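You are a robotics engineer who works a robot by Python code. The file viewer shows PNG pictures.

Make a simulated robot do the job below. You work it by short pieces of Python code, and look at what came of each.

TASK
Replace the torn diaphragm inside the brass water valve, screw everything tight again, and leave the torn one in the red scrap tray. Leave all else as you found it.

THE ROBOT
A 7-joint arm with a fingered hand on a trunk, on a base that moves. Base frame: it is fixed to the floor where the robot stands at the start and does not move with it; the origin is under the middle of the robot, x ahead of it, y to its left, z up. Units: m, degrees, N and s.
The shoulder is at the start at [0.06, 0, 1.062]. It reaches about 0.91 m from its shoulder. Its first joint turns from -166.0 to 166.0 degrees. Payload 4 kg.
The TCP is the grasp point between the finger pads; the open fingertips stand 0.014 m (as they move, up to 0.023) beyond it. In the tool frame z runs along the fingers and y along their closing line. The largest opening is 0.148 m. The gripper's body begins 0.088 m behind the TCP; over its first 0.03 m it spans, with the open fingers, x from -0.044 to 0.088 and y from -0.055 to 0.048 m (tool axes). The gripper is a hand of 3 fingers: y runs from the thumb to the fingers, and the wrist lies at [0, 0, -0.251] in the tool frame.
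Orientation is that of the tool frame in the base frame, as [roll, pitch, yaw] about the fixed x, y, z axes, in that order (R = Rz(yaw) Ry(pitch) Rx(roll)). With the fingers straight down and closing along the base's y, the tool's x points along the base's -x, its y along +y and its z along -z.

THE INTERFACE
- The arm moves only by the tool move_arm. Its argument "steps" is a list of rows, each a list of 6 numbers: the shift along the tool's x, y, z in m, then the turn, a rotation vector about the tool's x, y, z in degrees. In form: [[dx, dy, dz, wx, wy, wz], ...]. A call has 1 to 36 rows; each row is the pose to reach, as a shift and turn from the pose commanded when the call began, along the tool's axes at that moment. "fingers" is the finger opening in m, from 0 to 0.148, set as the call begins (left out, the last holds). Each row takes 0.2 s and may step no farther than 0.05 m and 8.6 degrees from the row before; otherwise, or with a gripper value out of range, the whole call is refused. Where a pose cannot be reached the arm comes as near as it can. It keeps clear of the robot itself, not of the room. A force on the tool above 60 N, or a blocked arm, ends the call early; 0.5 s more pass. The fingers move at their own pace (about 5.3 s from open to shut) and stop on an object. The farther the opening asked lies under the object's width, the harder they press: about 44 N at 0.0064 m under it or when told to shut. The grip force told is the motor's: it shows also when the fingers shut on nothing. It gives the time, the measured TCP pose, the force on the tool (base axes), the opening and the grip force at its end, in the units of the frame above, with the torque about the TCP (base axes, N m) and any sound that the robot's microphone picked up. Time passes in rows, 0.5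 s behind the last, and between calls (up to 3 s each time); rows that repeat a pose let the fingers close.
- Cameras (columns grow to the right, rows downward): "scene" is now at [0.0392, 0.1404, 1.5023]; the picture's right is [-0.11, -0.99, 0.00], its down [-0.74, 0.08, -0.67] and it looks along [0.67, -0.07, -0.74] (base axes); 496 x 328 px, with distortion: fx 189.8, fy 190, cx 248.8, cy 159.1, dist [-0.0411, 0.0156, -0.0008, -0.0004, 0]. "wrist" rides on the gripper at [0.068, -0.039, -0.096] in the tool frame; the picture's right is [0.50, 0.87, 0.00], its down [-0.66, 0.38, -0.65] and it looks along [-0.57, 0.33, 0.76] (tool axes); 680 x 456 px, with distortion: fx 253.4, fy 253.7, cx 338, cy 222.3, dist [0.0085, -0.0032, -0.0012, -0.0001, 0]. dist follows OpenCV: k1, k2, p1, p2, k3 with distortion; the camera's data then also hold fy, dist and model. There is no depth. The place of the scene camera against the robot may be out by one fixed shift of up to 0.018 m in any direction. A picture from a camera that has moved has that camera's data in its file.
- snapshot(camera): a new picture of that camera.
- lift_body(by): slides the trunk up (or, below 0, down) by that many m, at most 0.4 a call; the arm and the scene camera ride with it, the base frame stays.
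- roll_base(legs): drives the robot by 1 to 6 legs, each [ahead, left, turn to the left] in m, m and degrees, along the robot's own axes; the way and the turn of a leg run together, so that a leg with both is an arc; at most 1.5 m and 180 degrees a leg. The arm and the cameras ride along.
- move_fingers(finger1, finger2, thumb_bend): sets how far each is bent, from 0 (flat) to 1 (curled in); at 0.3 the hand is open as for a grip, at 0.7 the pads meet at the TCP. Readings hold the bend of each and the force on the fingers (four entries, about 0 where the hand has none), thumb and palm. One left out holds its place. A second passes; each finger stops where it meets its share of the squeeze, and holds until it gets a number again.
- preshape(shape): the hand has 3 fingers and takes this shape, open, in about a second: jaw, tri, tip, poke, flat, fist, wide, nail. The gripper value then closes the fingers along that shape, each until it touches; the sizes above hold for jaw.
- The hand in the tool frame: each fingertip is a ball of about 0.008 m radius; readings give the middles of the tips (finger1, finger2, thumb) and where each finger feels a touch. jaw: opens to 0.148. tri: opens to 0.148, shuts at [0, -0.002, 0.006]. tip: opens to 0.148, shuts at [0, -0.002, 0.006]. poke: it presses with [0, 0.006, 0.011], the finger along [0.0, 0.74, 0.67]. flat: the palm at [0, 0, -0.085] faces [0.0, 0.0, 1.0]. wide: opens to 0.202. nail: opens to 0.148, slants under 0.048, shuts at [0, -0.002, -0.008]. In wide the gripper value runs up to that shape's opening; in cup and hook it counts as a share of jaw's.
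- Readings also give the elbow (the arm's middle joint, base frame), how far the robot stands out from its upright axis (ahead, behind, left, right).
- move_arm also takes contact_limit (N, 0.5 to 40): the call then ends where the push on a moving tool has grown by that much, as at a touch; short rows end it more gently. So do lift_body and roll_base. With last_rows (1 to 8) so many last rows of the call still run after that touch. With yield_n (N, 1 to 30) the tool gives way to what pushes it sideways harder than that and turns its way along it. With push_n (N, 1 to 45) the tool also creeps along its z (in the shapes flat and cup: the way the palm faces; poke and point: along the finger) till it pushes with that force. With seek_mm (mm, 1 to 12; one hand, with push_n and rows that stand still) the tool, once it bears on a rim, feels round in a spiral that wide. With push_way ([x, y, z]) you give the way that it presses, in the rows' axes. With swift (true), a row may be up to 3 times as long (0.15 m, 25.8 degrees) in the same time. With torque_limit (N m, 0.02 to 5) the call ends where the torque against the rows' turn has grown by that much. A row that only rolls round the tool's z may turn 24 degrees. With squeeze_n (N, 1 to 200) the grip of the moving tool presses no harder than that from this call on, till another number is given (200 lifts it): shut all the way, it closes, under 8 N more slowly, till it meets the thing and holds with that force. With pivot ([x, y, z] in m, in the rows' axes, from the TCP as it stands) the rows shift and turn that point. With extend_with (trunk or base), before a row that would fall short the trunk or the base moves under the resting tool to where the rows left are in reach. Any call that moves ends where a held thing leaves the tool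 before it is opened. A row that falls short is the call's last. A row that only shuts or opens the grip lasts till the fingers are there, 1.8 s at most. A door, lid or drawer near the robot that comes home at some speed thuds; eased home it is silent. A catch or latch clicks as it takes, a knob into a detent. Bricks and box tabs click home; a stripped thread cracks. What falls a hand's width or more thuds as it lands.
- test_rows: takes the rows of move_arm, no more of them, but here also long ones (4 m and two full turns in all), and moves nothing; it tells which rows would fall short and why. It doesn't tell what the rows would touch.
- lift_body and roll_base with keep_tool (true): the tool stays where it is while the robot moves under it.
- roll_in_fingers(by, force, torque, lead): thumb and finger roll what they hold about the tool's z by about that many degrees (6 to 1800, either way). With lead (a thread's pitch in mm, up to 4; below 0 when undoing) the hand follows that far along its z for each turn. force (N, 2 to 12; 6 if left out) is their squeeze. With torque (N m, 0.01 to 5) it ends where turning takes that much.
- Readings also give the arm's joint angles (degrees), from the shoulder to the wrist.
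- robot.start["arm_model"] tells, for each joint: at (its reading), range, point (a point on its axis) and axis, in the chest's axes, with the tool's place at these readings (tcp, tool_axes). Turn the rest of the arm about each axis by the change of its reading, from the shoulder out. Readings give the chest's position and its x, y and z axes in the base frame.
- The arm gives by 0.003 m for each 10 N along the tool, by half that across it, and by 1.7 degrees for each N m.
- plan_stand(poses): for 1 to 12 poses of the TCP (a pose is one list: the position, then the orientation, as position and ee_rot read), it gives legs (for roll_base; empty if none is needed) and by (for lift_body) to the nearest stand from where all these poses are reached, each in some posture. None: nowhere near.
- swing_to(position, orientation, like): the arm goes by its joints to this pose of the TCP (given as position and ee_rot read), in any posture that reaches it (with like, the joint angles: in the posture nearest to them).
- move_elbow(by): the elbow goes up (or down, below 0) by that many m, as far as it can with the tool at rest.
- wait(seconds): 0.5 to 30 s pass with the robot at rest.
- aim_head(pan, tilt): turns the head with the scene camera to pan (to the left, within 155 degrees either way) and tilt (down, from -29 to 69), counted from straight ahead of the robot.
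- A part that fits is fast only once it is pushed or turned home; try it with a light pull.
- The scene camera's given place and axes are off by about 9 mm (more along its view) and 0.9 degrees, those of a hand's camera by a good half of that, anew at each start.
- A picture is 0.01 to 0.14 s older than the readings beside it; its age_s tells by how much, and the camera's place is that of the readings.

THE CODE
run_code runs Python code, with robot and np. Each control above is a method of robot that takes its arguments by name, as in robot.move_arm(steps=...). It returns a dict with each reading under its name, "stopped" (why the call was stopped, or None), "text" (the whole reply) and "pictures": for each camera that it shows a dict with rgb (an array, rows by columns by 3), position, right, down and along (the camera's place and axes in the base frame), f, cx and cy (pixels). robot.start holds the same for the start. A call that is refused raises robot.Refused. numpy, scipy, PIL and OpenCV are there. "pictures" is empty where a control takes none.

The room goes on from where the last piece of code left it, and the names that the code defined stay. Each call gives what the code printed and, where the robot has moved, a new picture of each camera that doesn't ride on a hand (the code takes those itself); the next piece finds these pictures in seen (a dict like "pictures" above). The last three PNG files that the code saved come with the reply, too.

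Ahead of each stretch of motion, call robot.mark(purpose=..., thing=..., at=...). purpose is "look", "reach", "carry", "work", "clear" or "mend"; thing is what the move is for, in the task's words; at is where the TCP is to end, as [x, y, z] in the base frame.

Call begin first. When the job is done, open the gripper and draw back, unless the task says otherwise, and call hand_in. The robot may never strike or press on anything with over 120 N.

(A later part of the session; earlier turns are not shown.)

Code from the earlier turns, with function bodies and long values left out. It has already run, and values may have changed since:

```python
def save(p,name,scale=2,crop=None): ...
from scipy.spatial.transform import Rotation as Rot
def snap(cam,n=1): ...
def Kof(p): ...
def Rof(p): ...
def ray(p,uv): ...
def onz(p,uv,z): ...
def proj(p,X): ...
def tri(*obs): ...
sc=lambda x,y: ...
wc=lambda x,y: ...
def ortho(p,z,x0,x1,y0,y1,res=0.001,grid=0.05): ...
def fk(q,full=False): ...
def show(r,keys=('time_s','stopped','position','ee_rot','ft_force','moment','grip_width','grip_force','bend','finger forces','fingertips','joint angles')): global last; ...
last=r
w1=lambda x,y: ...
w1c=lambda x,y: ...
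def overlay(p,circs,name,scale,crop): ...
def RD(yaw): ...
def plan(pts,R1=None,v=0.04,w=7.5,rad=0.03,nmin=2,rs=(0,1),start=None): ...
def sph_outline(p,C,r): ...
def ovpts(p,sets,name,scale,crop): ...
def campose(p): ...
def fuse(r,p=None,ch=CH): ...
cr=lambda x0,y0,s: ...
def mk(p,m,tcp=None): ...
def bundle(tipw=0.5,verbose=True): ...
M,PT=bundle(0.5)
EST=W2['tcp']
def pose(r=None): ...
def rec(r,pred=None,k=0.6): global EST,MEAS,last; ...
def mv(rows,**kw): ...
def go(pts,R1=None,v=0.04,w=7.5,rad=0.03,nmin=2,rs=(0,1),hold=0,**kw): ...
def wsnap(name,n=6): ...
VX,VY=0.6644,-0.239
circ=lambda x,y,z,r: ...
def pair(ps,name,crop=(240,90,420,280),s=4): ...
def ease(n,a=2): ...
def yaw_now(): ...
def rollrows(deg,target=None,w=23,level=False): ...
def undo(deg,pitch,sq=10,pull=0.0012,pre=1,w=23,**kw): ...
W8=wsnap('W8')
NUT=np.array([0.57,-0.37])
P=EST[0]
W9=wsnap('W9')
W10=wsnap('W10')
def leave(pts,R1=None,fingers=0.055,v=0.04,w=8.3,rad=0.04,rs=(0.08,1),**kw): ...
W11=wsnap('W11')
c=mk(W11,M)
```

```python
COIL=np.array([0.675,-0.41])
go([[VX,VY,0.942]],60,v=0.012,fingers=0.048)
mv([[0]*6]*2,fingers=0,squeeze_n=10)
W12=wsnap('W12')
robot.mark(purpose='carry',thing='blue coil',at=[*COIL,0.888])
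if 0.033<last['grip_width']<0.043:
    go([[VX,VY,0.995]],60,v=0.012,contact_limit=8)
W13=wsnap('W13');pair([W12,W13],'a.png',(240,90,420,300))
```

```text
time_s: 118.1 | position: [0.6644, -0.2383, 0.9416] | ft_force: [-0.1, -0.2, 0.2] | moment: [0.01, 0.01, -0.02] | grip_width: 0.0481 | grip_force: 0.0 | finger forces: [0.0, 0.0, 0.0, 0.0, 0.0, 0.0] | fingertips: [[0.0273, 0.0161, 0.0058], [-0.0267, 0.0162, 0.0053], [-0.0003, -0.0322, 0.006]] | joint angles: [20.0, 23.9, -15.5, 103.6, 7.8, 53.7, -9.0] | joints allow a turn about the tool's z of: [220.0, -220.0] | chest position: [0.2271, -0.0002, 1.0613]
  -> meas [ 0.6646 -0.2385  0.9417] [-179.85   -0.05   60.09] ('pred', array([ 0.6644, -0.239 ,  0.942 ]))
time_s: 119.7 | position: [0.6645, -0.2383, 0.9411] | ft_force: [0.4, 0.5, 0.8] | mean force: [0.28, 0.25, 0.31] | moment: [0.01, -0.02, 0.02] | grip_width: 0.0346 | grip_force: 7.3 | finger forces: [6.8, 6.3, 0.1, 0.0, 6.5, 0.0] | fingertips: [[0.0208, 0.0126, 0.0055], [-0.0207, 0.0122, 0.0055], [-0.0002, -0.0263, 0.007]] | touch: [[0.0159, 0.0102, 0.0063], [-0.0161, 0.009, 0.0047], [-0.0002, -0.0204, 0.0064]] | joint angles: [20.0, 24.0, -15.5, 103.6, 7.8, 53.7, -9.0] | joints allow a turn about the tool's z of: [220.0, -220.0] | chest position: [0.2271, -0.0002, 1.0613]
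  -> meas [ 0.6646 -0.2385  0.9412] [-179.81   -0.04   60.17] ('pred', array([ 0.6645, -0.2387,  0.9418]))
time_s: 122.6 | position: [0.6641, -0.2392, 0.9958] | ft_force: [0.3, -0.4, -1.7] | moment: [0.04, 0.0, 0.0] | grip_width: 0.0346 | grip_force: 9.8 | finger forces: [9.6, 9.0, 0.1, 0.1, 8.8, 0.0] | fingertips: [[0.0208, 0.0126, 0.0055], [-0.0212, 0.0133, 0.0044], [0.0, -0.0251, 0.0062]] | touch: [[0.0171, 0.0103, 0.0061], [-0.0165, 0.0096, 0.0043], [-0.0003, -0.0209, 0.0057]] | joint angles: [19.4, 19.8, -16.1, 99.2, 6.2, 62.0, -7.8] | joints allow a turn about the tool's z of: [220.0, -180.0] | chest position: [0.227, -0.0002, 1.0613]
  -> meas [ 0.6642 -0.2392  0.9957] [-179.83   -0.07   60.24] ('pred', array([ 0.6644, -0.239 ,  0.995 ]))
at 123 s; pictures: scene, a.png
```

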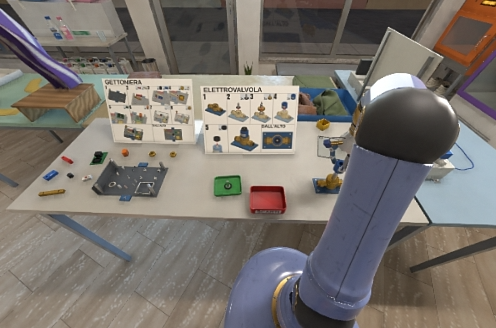

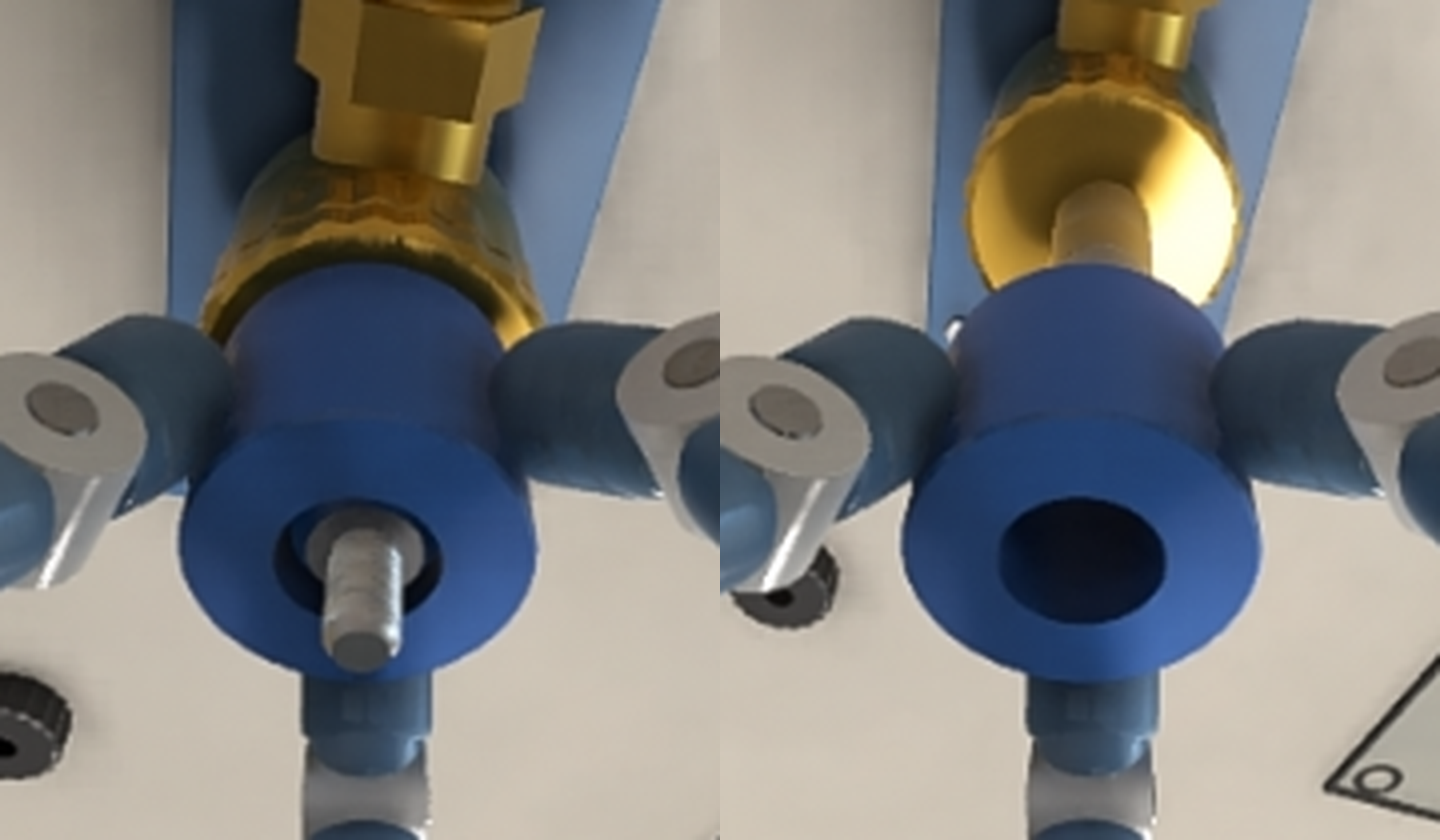

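```python
go([[VX,VY-0.01,1.012],[*COIL,1.0],[*COIL,0.897]],-15,rad=0.05,w=8.3)
go([[*COIL,0.883]],-15,v=0.0015,contact_limit=2.5)
W14=wsnap('W14');pair([W13,W14],'a.png',(240,90,420,300))
```

```text
time_s: 125.7 | position: [0.6725, -0.4103, 0.8963] | ft_force: [-0.4, 0.7, -0.4] | moment: [0.03, -0.01, 0.0] | grip_width: 0.0346 | grip_force: 10.3 | finger forces: [10.3, 9.5, 0.0, 0.0, 8.5, 0.0] | fingertips: [[0.0208, 0.0126, 0.0055], [-0.0212, 0.0133, 0.0044], [0.0, -0.0251, 0.0062]] | touch: [[0.0162, 0.0107, 0.0061], [-0.0169, 0.0098, 0.0056], [0.0004, -0.0189, 0.0065]] | joint angles: [29.7, 48.2, -29.0, 74.3, 23.8, 63.4, 44.0] | joints allow a turn about the tool's z of: [140.0, -260.0] | chest position: [0.2271, -0.0004, 1.0613]
  -> meas [ 0.6737 -0.41    0.8975] [179.94   0.04 -15.12] ('pred', array([ 0.675, -0.41 ,  0.897]))
time_s: 128.5 | position: [0.675, -0.41, 0.8871] | ft_force: [-0.6, -0.2, 0.3] | moment: [-0.02, 0.04, 0.03] | grip_width: 0.0336 | grip_force: 10.3 | finger forces: [9.6, 8.6, 0.0, 0.0, 8.0, 0.1] | fingertips: [[0.0209, 0.0145, 0.0055], [-0.0207, 0.0138, 0.0061], [0.0001, -0.0242, 0.0058]] | touch: [[0.016, 0.0108, 0.0061], [-0.0165, 0.0114, 0.0063], [-0.0002, -0.0187, 0.006]] | joint angles: [29.9, 49.0, -28.6, 74.6, 24.1, 62.3, 43.7] | joints allow a turn about the tool's z of: [140.0, -260.0] | chest position: [0.2271, -0.0003, 1.0613] | stopped in row 11: the force on the tool changed by as much as was asked; the commanded pose now lies on the row's line, as far along as the tool got
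  -> meas [ 0.675  -0.4104  0.887 ] [179.96   0.03 -15.04] ('pred', array([ 0.675, -0.41 ,  0.883]))
at 128 s; pictures: scene, a.png
```

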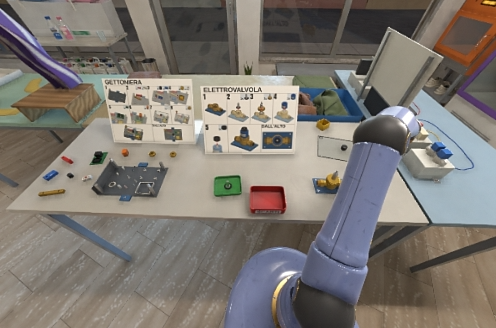

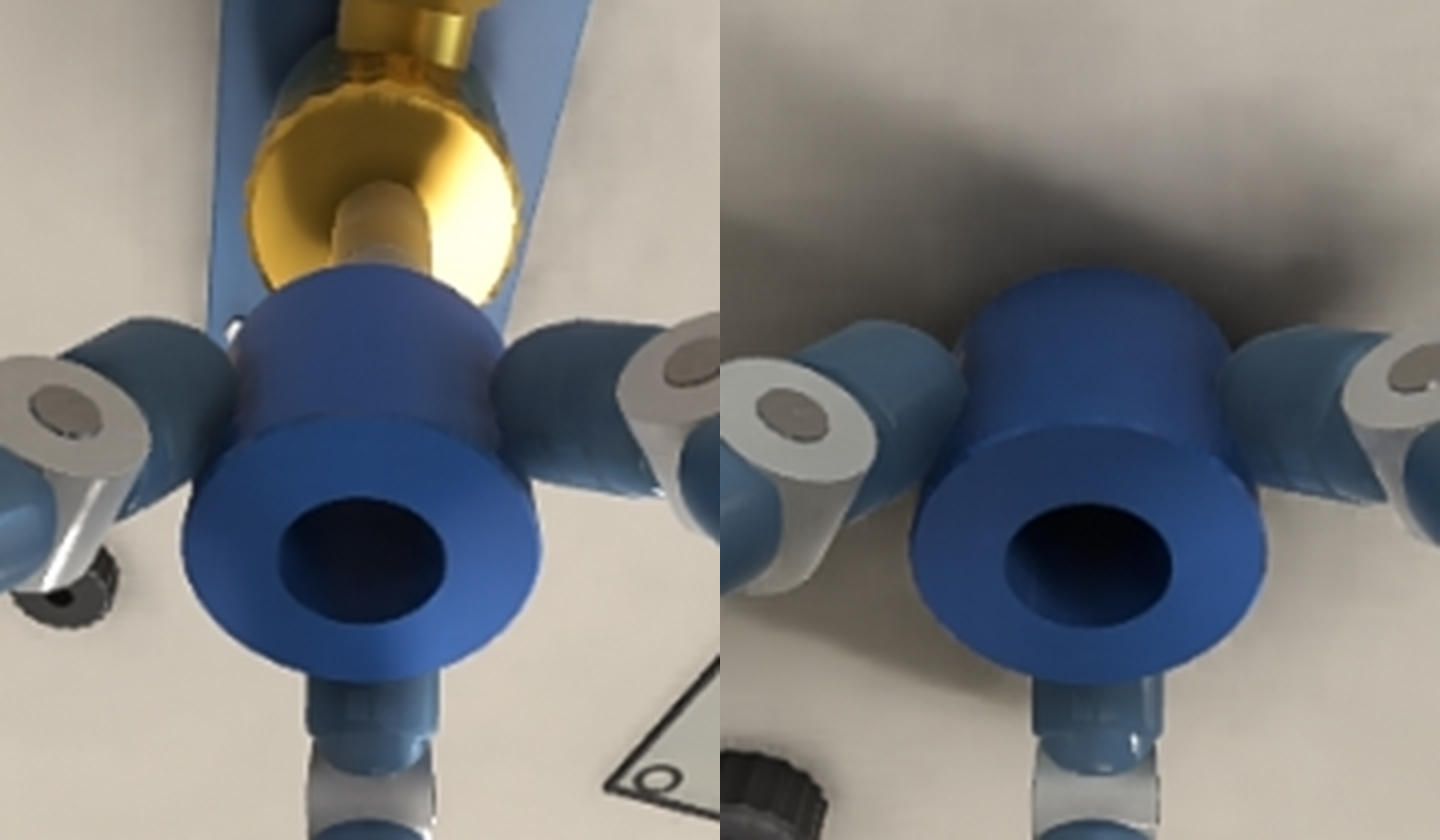

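```python
COILP=EST[0].copy()
robot.mark(purpose='reach',thing='brass bonnet of the valve',at=[VX,VY,0.916])
leave([[*COIL,0.99],[VX,VY-0.012,1.005],[VX,VY,0.96]],-90,fingers=0.064)
W15=wsnap('W15');c=mk(W15,M)
ovpts(c,[circ(VX,VY,0.961,0.003),circ(VX,VY,0.915,0.024),circ(VX,VY,0.909,0.024),circ(VX,VY,0.900,0.024)],'a.png',7,(240,70,430,250))
save(W15,'b.png',7,(240,70,430,250))
S2=snap('scene',6);save(S2,'c.png',12,(300,150,380,210))
```

```text
time_s: 133.0 | position: [0.6643, -0.2389, 0.9585] | ft_force: [-0.1, -0.2, 1.0] | moment: [-0.01, 0.02, 0.03] | grip_width: 0.0633 | grip_force: 0.1 | finger forces: [0.0, 0.1, 0.0, 0.0, 0.1, 0.0] | fingertips: [[0.0344, 0.02, 0.007], [-0.034, 0.021, 0.0057], [-0.0004, -0.0391, 0.006]] | joint angles: [-5.6, 29.3, -49.3, 102.7, 25.1, 59.7, 126.9] | joints allow a turn about the tool's z of: [70.0, -360.0] | chest position: [0.2271, -0.0002, 1.0613]
  -> meas [ 0.6636 -0.2383  0.9592] [179.83  -0.25 -89.89] ('pred', array([ 0.6644, -0.239 ,  0.96  ]))
at 133 s; pictures: scene, a.png, b.png, c.png
```

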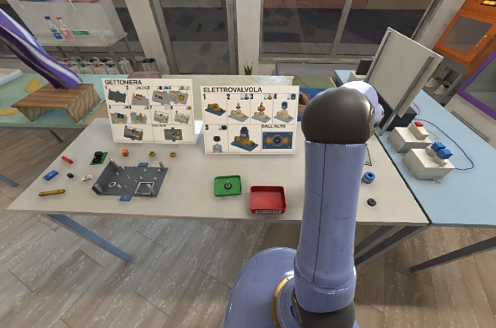

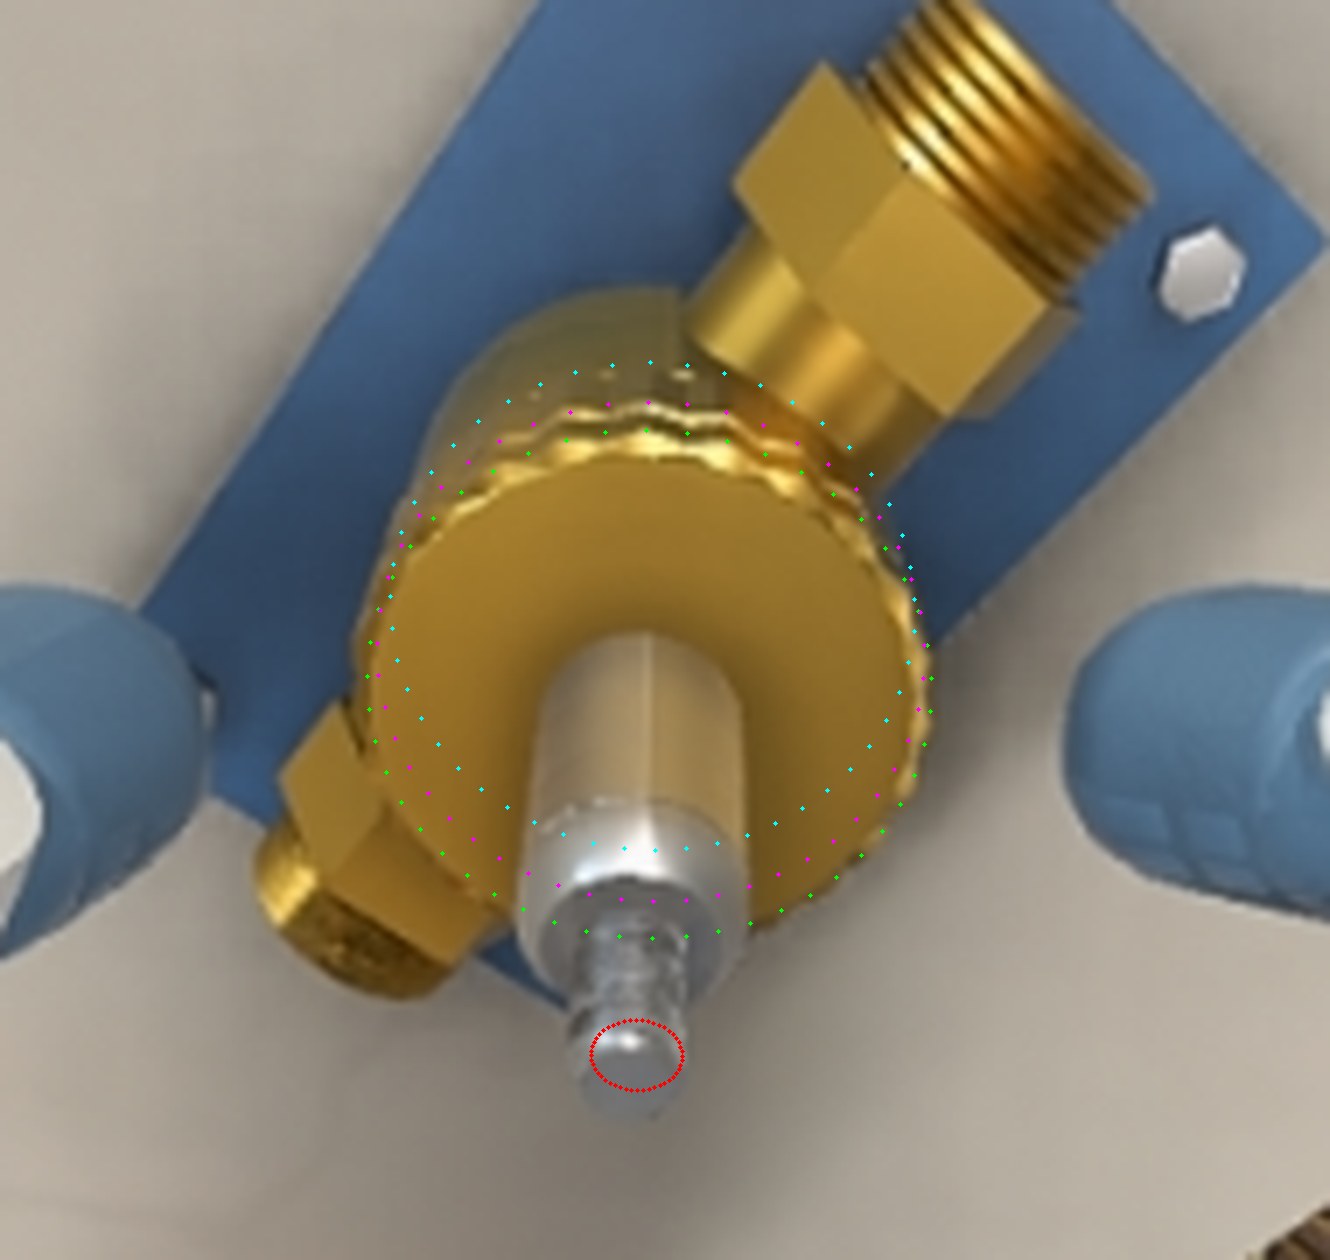

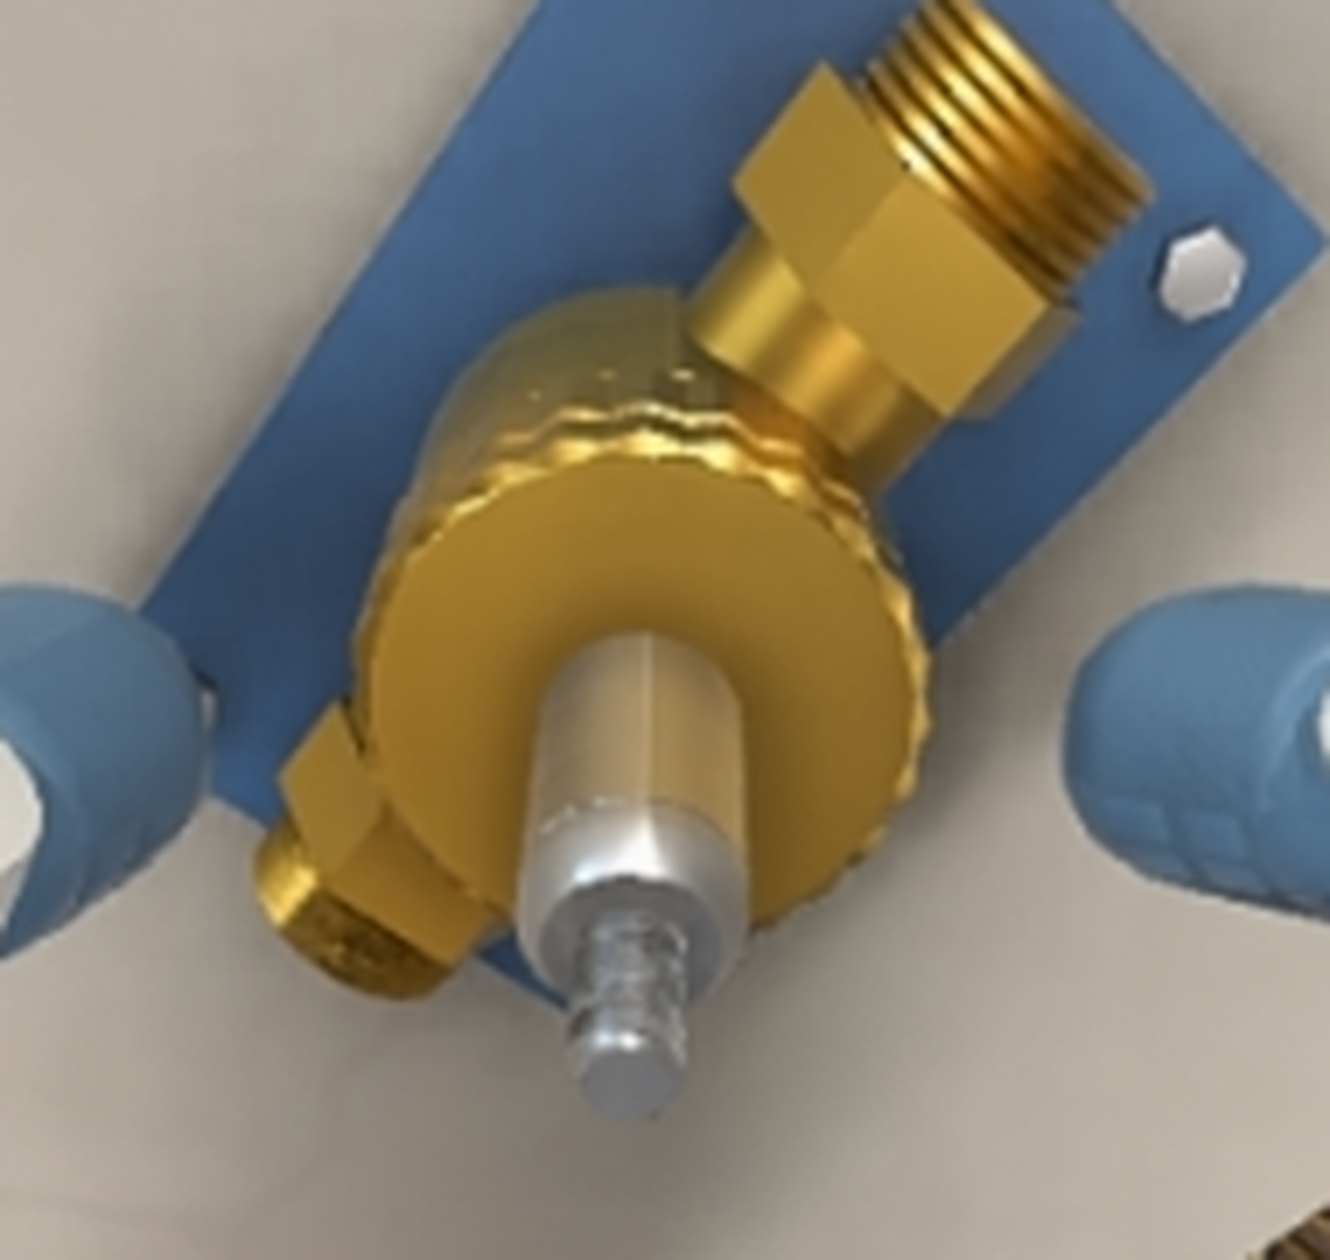

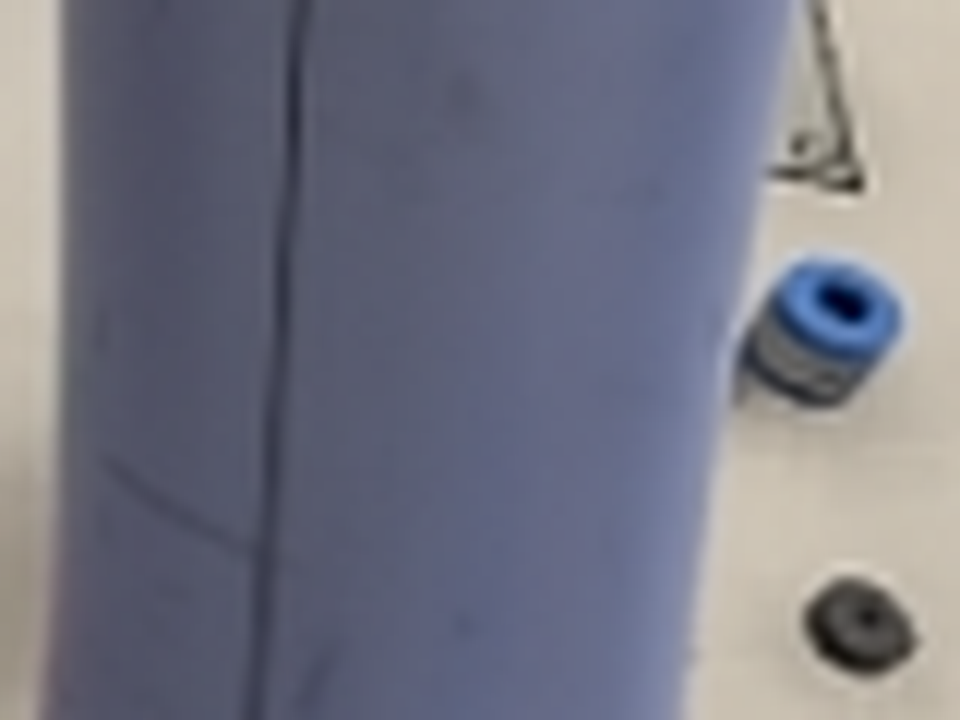

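```python
go([[VX,VY,0.915]],-90,v=0.012,fingers=0.058,contact_limit=4)
W16=wsnap('W16')
robot.mark(purpose='work',thing='brass bonnet of the valve',at=[VX,VY,0.915])
if not last['stopped']:
    mv([[0]*6]*3+[[0,0,0,0,0,-a] for a in (2,4,6,6)],fingers=0,squeeze_n=25)
W17=wsnap('W17');pair([W16,W17],'a.png',(220,100,440,330),3)
```

```text
time_s: 135.5 | position: [0.6649, -0.2388, 0.9146] | ft_force: [-0.3, -0.4, 0.3] | moment: [0.01, 0.01, -0.03] | grip_width: 0.0574 | grip_force: 0.1 | finger forces: [0.0, 0.1, 0.2, 0.1, 0.1, 0.1] | fingertips: [[0.0321, 0.018, 0.0061], [-0.0318, 0.0185, 0.0065], [0.0, -0.0365, 0.0057]] | joint angles: [-2.9, 33.2, -46.1, 105.4, 29.4, 53.9, 123.7] | joints allow a turn about the tool's z of: [70.0, -360.0] | chest position: [0.2271, -0.0002, 1.0613]
  -> meas [ 0.6644 -0.2393  0.9145] [-179.93    0.05  -90.07] ('pred', array([ 0.6644, -0.239 ,  0.915 ]))
time_s: 138.6 | position: [0.6652, -0.2391, 0.9143] | ft_force: [-1.0, -0.1, -2.4] | moment: [0.01, -0.04, -0.27] | grip_width: 0.044 | grip_force: 24.9 | finger forces: [20.8, 25.0, 0.0, 0.0, 22.3, 0.0] | fingertips: [[0.0234, 0.0156, 0.0053], [-0.0276, 0.0145, 0.0067], [0.0001, -0.0276, 0.005]] | touch: [[0.0189, 0.0132, 0.005], [-0.0226, 0.0109, 0.0062], [0.0002, -0.024, 0.0052]] | joint angles: [-2.0, 32.8, -44.8, 105.4, 28.4, 53.6, 118.9] | joints allow a turn about the tool's z of: [80.0, -360.0] | chest position: [0.2273, -0.0003, 1.0613]
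  -> meas [ 0.6646 -0.2388  0.9139] [-179.94    0.07  -84.56] ('pred', array([ 0.6644, -0.2392,  0.9147]))
at 139 s; pictures: scene, a.png
```

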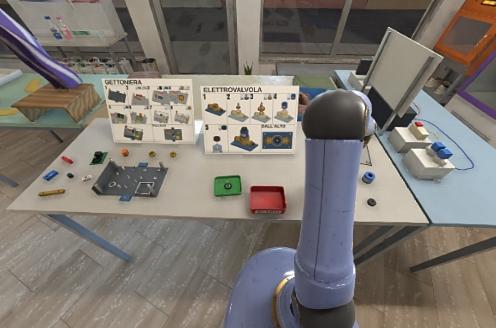

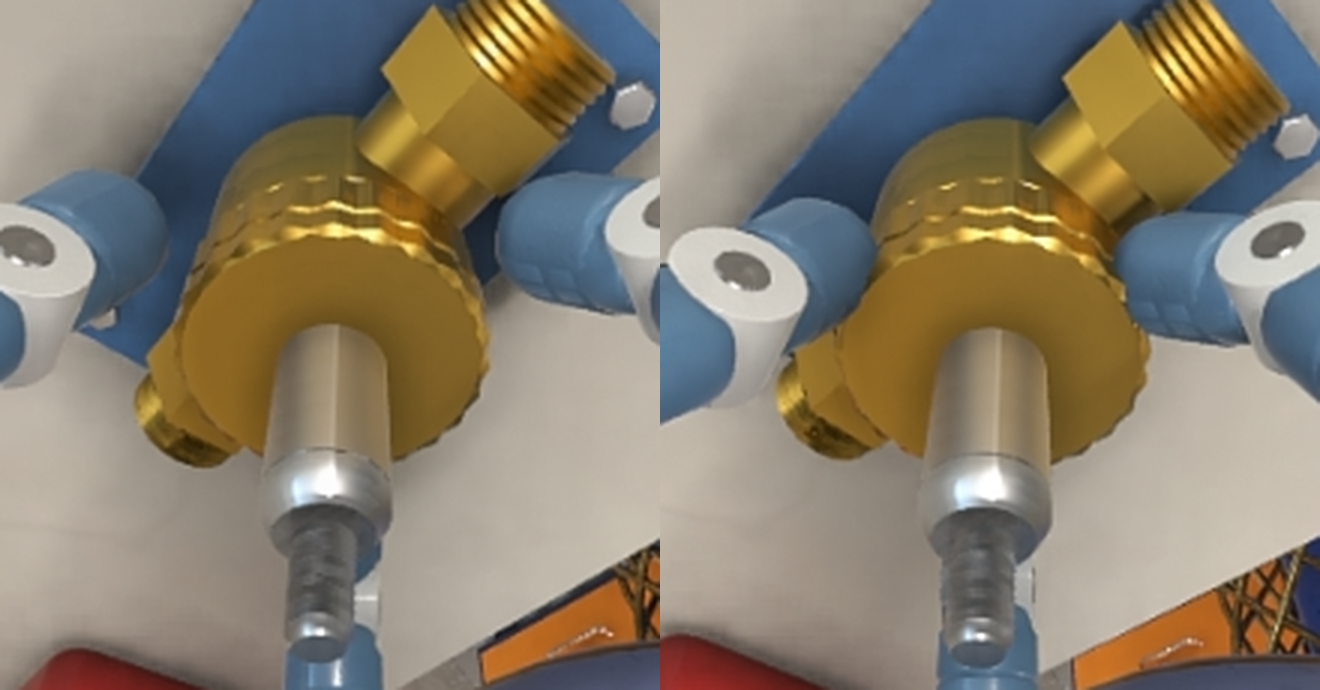

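```python
mv([[0,0,0,0,0,-a] for a in (4,9,14)])
W18=wsnap('W18');pair([W17,W18],'a.png',(220,100,440,330),3)
```

```text
time_s: 139.5 | position: [0.6653, -0.2385, 0.9145] | ft_force: [-1.5, 1.2, -3.2] | moment: [0.07, -0.01, -0.24] | grip_width: 0.044 | grip_force: 25.0 | finger forces: [23.4, 22.5, 0.0, 0.0, 22.4, 0.0] | fingertips: [[0.024, 0.0162, 0.0049], [-0.0258, 0.0141, 0.0062], [0.0001, -0.0276, 0.005]] | touch: [[0.0203, 0.0125, 0.0053], [-0.0217, 0.0105, 0.0055], [0.0, -0.0241, 0.0057]] | joint angles: [0.3, 31.7, -41.5, 105.3, 26.2, 53.0, 106.9] | joints allow a turn about the tool's z of: [90.0, -350.0] | chest position: [0.2272, -0.0002, 1.0613]
  -> meas [ 0.6651 -0.2382  0.9148] [-179.85    0.22  -70.76] ('pred', array([ 0.6645, -0.2389,  0.9142]))
at 139 s; pictures: scene, a.png
```

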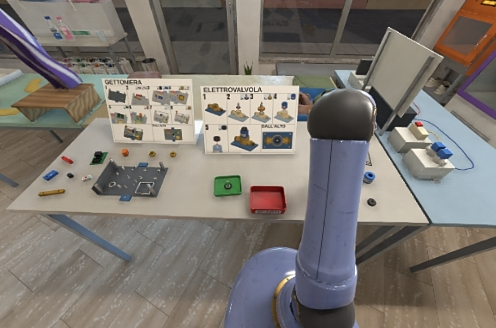

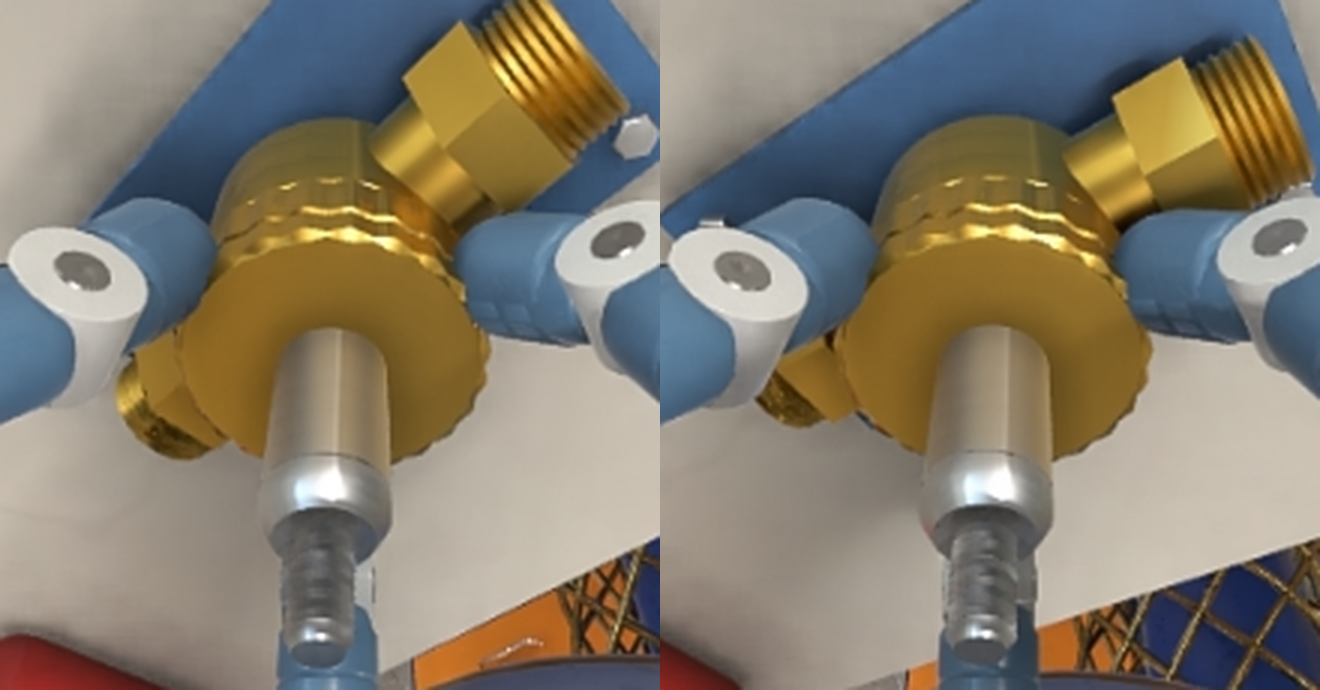

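```python
undo(290,1.5,sq=14,pull=0.0008,pre=0)
W19=wsnap('W19');pair([W18,W19],'a.png',(220,100,440,330),3)
```

```text
time_s: 143.5 | position: [0.6647, -0.2386, 0.9158] | ft_force: [2.1, 2.1, -7.9] | mean force: [0.35, 1.33, -0.84] | moment: [0.01, -0.07, 0.0] | grip_width: 0.0438 | grip_force: 14.0 | finger forces: [11.9, 13.0, 0.0, 0.0, 11.6, 0.0] | fingertips: [[0.0264, 0.0155, 0.0048], [-0.0254, 0.0154, 0.0062], [-0.0005, -0.0283, 0.0063]] | touch: [[0.0207, 0.0143, 0.005], [-0.0197, 0.0122, 0.0063], [0.0006, -0.024, 0.0065]] | joint angles: [50.3, 26.9, 22.6, 105.4, -12.8, 50.1, -151.5] | joints allow a turn about the tool's z of: [360.0, -60.0] | chest position: [0.2271, -0.0001, 1.0608]
  -> meas [ 0.6648 -0.2376  0.9167] [-179.98    0.26 -140.12] ('pred', array([ 0.6649, -0.2385,  0.9166]))
at 143 s; pictures: scene, a.png
```

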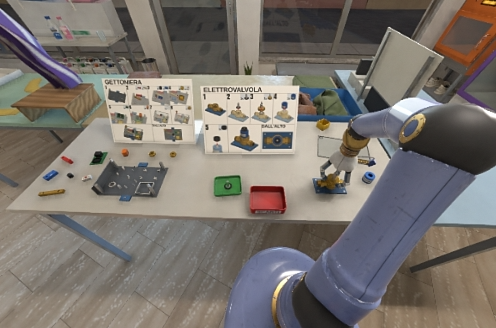

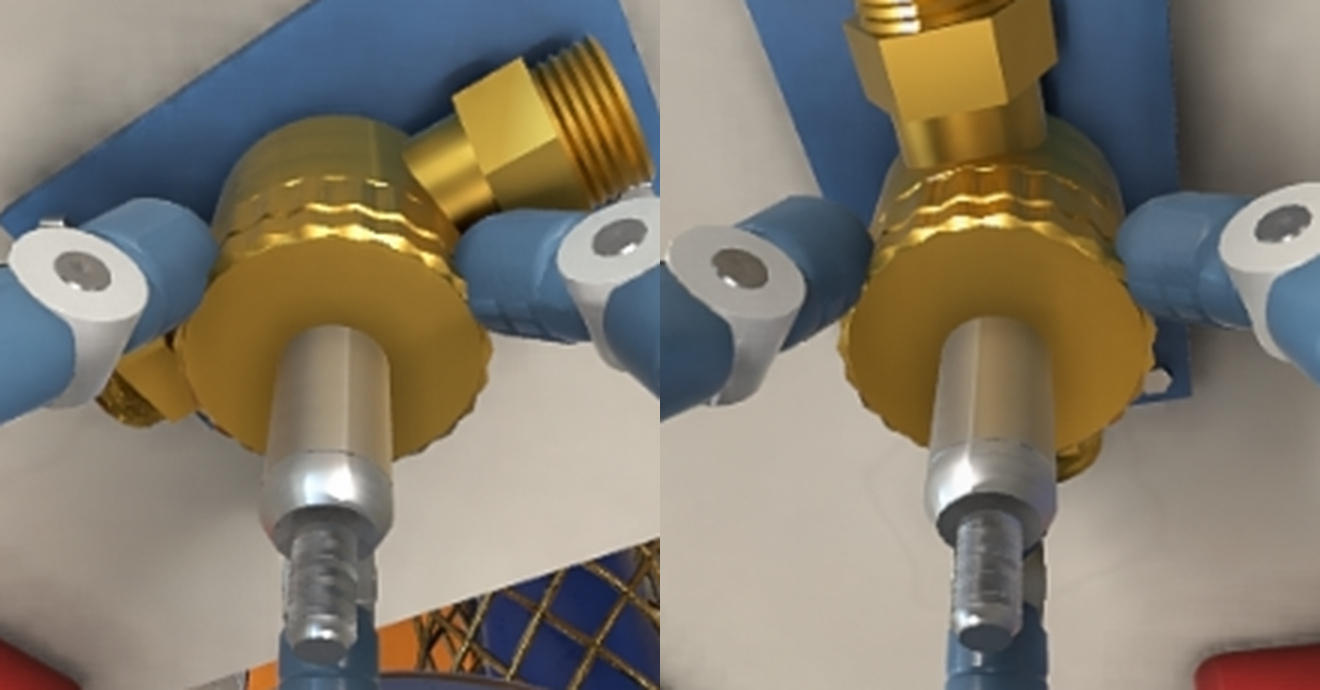

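```python
def back(deg,opening,z,xy=None,yaw=None,**kw):
    P,R=EST;xy=(VX,VY) if xy is None else xy
    s=np.sign(deg)
    d=R.inv().apply(np.array([*xy,z])-P)
    Re=R.inv()*RD(yaw_now())
    rows=[[0,0,d[2]*.5,0,0,0],[*(d*[.3,.3,1]),*(Re.as_rotvec(degrees=True)*.5)]]
    for r in rollrows(deg):
        rows.append([*d,*(Re*Rot.from_rotvec([0,0,r[5]],degrees=True)).as_rotvec(degrees=True)])
    return mv(rows,fingers=opening,**kw)
back(310,0.058,0.9158)
undo(310,1.5,sq=14,pull=0.0008,pre=1)
W20=wsnap('W20');pair([W19,W20],'a.png',(220,100,440,330),3)
```

```text
time_s: 150.1 | position: [0.664, -0.2397, 0.9157] | ft_force: [0.4, -0.7, -0.1] | moment: [-0.03, 0.0, -0.03] | grip_width: 0.0583 | grip_force: 0.1 | finger forces: [0.0, 0.0, 0.0, 0.0, 0.0, 0.1] | fingertips: [[0.0322, 0.0185, 0.0055], [-0.0318, 0.0197, 0.0055], [0.0003, -0.0377, 0.0063]] | joint angles: [-2.1, 32.6, -45.2, 105.4, 28.5, 53.9, 124.1] | joints allow a turn about the tool's z of: [70.0, -360.0] | chest position: [0.2267, -0.0001, 1.0609]
  -> meas [ 0.6634 -0.24    0.9169] [-179.87    0.16  -90.  ] ('pred', array([ 0.6644, -0.239 ,  0.9158]))
time_s: 154.9 | position: [0.6638, -0.2388, 0.9169] | ft_force: [-0.2, 3.8, -0.3] | mean force: [0.83, 3.9, -0.44] | moment: [0.02, -0.02, -0.04] | grip_width: 0.045 | grip_force: 14.1 | finger forces: [12.8, 13.5, 0.0, 0.1, 11.3, 0.0] | fingertips: [[0.0258, 0.017, 0.005], [-0.0254, 0.0162, 0.0068], [0.0004, -0.0286, 0.0061]] | touch: [[0.0214, 0.0144, 0.0047], [-0.0229, 0.0132, 0.0061], [0.0007, -0.0242, 0.0042]] | joint angles: [51.0, 27.2, 23.4, 105.0, -13.3, 50.6, -151.6] | joints allow a turn about the tool's z of: [360.0, -60.0] | chest position: [0.2267, 0.0002, 1.0609]
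  -> meas [ 0.665  -0.2387  0.9178] [ 179.81    0.11 -139.77] ('pred', array([ 0.6638, -0.2396,  0.9186]))
at 155 s; pictures: scene, a.png
```

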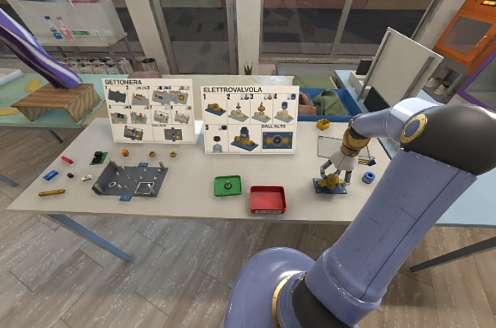

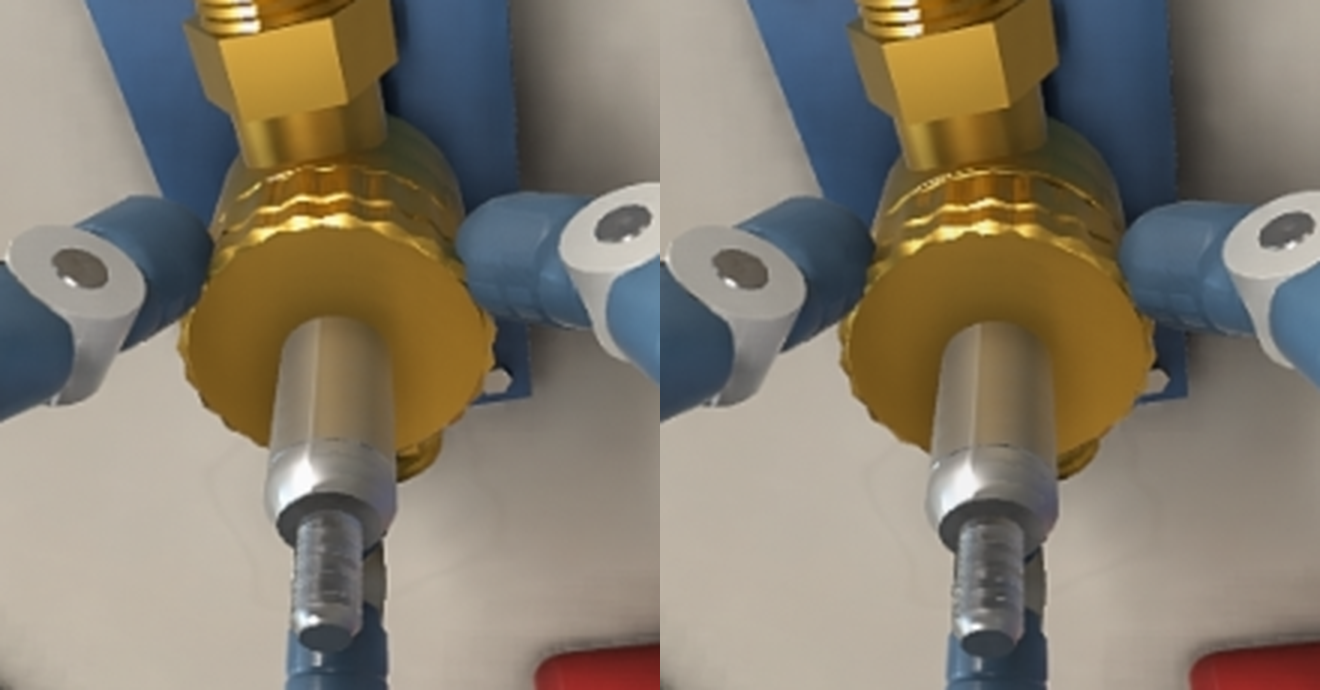

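```python
go([[VX+0.0002,VY+0.0004,0.9192],[VX+0.0002,VY+0.0004,0.925]],None,v=0.0012,contact_limit=4,rad=0.0005)
W21=wsnap('W21');pair([W20,W21],'a.png',(220,100,440,330),3)
```

```text
time_s: 156.5 | position: [0.664, -0.2387, 0.9171] | ft_force: [-0.8, 3.3, -0.6] | moment: [0.03, -0.04, -0.06] | grip_width: 0.0447 | grip_force: 14.0 | finger forces: [13.2, 12.7, 0.1, 0.0, 11.2, 0.1] | fingertips: [[0.026, 0.0164, 0.0051], [-0.0258, 0.0167, 0.0054], [0.0004, -0.0286, 0.0061]] | touch: [[0.0218, 0.0141, 0.0048], [-0.0212, 0.0132, 0.005], [0.0016, -0.0246, 0.0044]] | joint angles: [50.9, 27.2, 23.4, 104.9, -13.3, 50.8, -151.6] | joints allow a turn about the tool's z of: [360.0, -60.0] | chest position: [0.2267, 0.0001, 1.0609] | stopped in row 5: the force on the tool changed by as much as was asked; the commanded pose now lies on the row's line, as far along as the tool got
  -> meas [ 0.6652 -0.2385  0.9181] [ 179.71    0.09 -139.69] ('pred', array([ 0.6646, -0.2386,  0.925 ]))
at 156 s; pictures: scene, a.png
```

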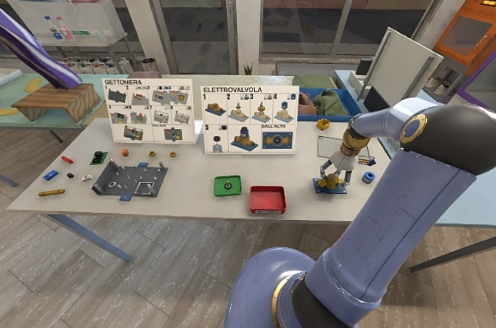

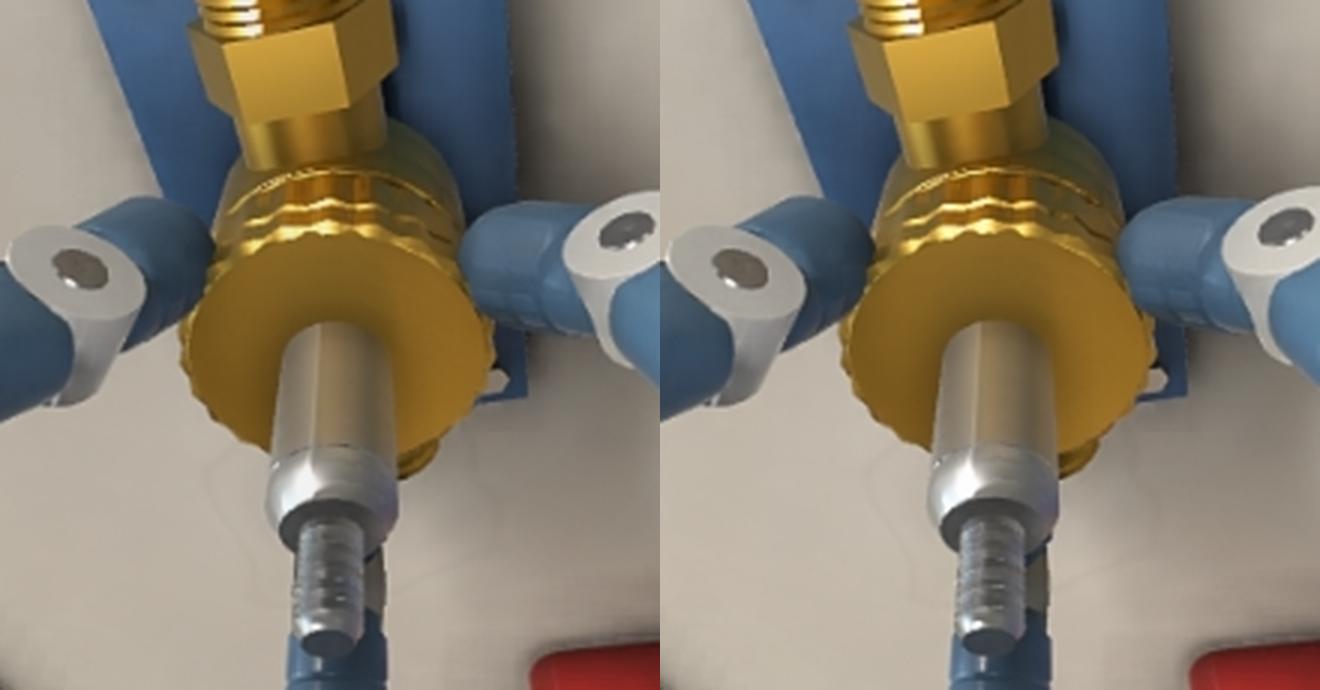

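```python
back(310,0.058,0.9175,xy=(VX+0.0006,VY+0.0008))
undo(310,1.5,sq=14,pull=0.0015,pre=1)
W22=wsnap('W22');pair([W21,W22],'a.png',(220,100,440,330),3)
```

```text
time_s: 161.3 | position: [0.6633, -0.2389, 0.9169] | ft_force: [-0.3, 0.3, -0.5] | moment: [-0.02, 0.0, -0.01] | grip_width: 0.0581 | grip_force: 0.1 | finger forces: [0.0, 0.0, 0.1, 0.0, 0.0, 0.0] | fingertips: [[0.0325, 0.0188, 0.0059], [-0.0325, 0.0175, 0.0062], [0.0, -0.0374, 0.0063]] | joint angles: [-2.2, 32.2, -44.9, 105.6, 27.9, 53.4, 124.9] | joints allow a turn about the tool's z of: [70.0, -360.0] | chest position: [0.2268, 0.0001, 1.0607]
  -> meas [ 0.6643 -0.2388  0.9176] [-179.7    -0.15  -90.2 ] ('pred', array([ 0.665 , -0.2382,  0.9175]))
time_s: 166.2 | position: [0.6642, -0.2385, 0.9183] | ft_force: [0.2, 1.0, -3.9] | mean force: [-0.28, 1.6, -3.65] | moment: [0.01, 0.03, -0.04] | grip_width: 0.0451 | grip_force: 14.0 | finger forces: [11.5, 12.5, 0.0, 0.0, 11.2, 0.0] | fingertips: [[0.0254, 0.0155, 0.0064], [-0.0268, 0.016, 0.0069], [-0.0005, -0.0287, 0.0046]] | touch: [[0.0211, 0.0116, 0.0058], [-0.0216, 0.0142, 0.0057], [-0.0008, -0.0236, 0.0047]] | joint angles: [50.8, 26.8, 23.3, 105.3, -13.4, 50.5, -151.0] | joints allow a turn about the tool's z of: [360.0, -60.0] | chest position: [0.2271, -0.0001, 1.0607]
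  -> meas [ 0.6642 -0.2384  0.9188] [-179.97    0.05 -140.21] ('pred', array([ 0.6646, -0.2386,  0.9204]))
at 166 s; pictures: scene, a.png
```

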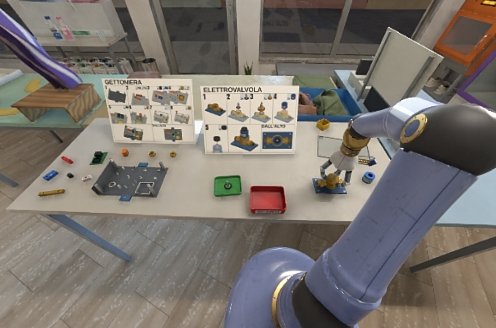

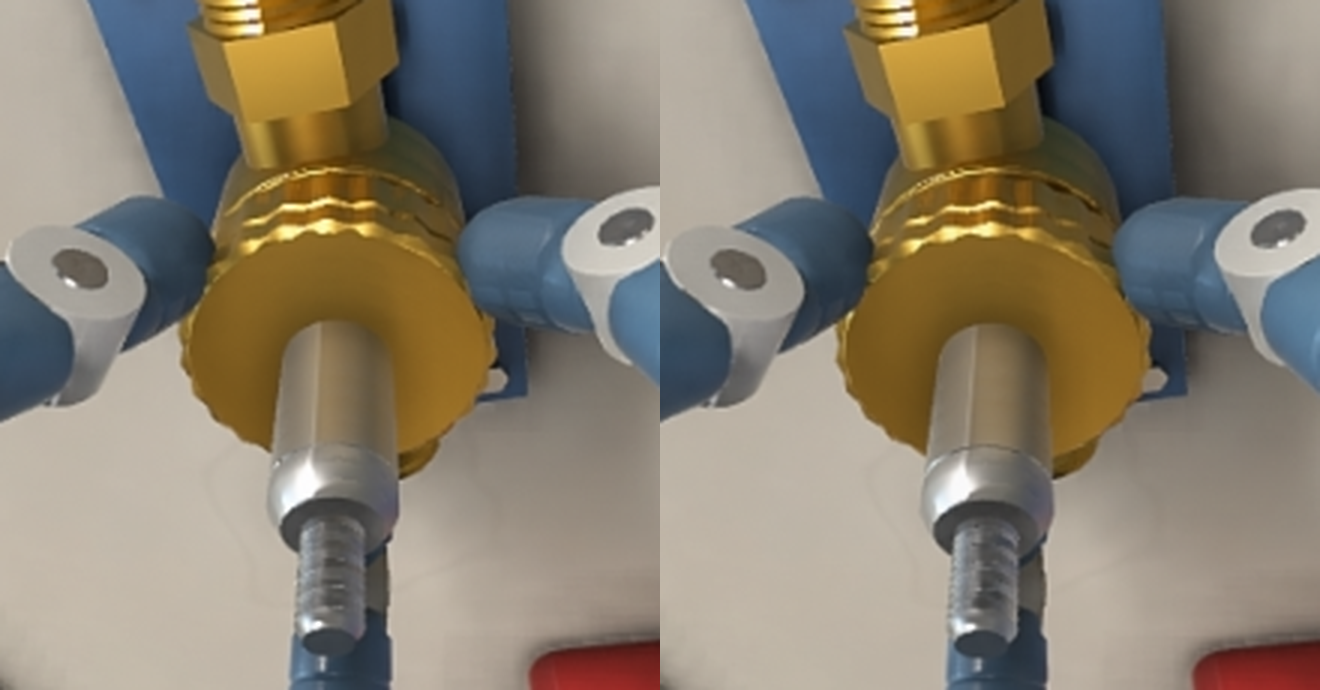

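```python
back(310,0.058,0.918,xy=(VX,VY+0.0008))
undo(310,1.5,sq=14,pull=0.002,pre=1)
W23=wsnap('W23');pair([W22,W23],'a.png',(220,100,440,330),3)
```

```text
time_s: 171.0 | position: [0.6645, -0.2381, 0.9185] | ft_force: [0.1, -0.4, 0.6] | moment: [0.0, 0.01, 0.02] | grip_width: 0.0577 | grip_force: 0.0 | finger forces: [0.0, 0.0, 0.0, 0.0, 0.0, 0.0] | fingertips: [[0.0307, 0.0184, 0.0064], [-0.0315, 0.0188, 0.0067], [0.0003, -0.0369, 0.006]] | joint angles: [-2.0, 31.9, -44.7, 105.4, 27.6, 53.8, 125.3] | joints allow a turn about the tool's z of: [70.0, -360.0] | chest position: [0.227, -0.0, 1.0607]
  -> meas [ 0.6642 -0.2388  0.9196] [-179.76   -0.05  -90.34] ('pred', array([ 0.6644, -0.2382,  0.918 ]))
time_s: 175.8 | position: [0.6643, -0.2392, 0.9218] | ft_force: [0.7, 1.8, -2.5] | mean force: [-0.17, 1.13, -1.72] | moment: [-0.01, 0.01, 0.04] | grip_width: 0.0441 | grip_force: 13.9 | finger forces: [13.8, 13.6, 0.0, 0.0, 12.7, 0.0] | fingertips: [[0.0248, 0.0144, 0.0054], [-0.0247, 0.0156, 0.0057], [-0.0006, -0.0306, 0.005]] | touch: [[0.0209, 0.0113, 0.0056], [-0.0208, 0.0129, 0.0057], [-0.0003, -0.0244, 0.0055]] | joint angles: [50.9, 26.4, 23.3, 105.1, -13.2, 51.0, -151.4] | joints allow a turn about the tool's z of: [360.0, -60.0] | chest position: [0.227, -0.0, 1.0607]
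  -> meas [ 0.6644 -0.2392  0.9226] [-179.84   -0.03 -139.97] ('pred', array([ 0.6643, -0.2386,  0.9223]))
at 176 s; pictures: scene, a.png
```

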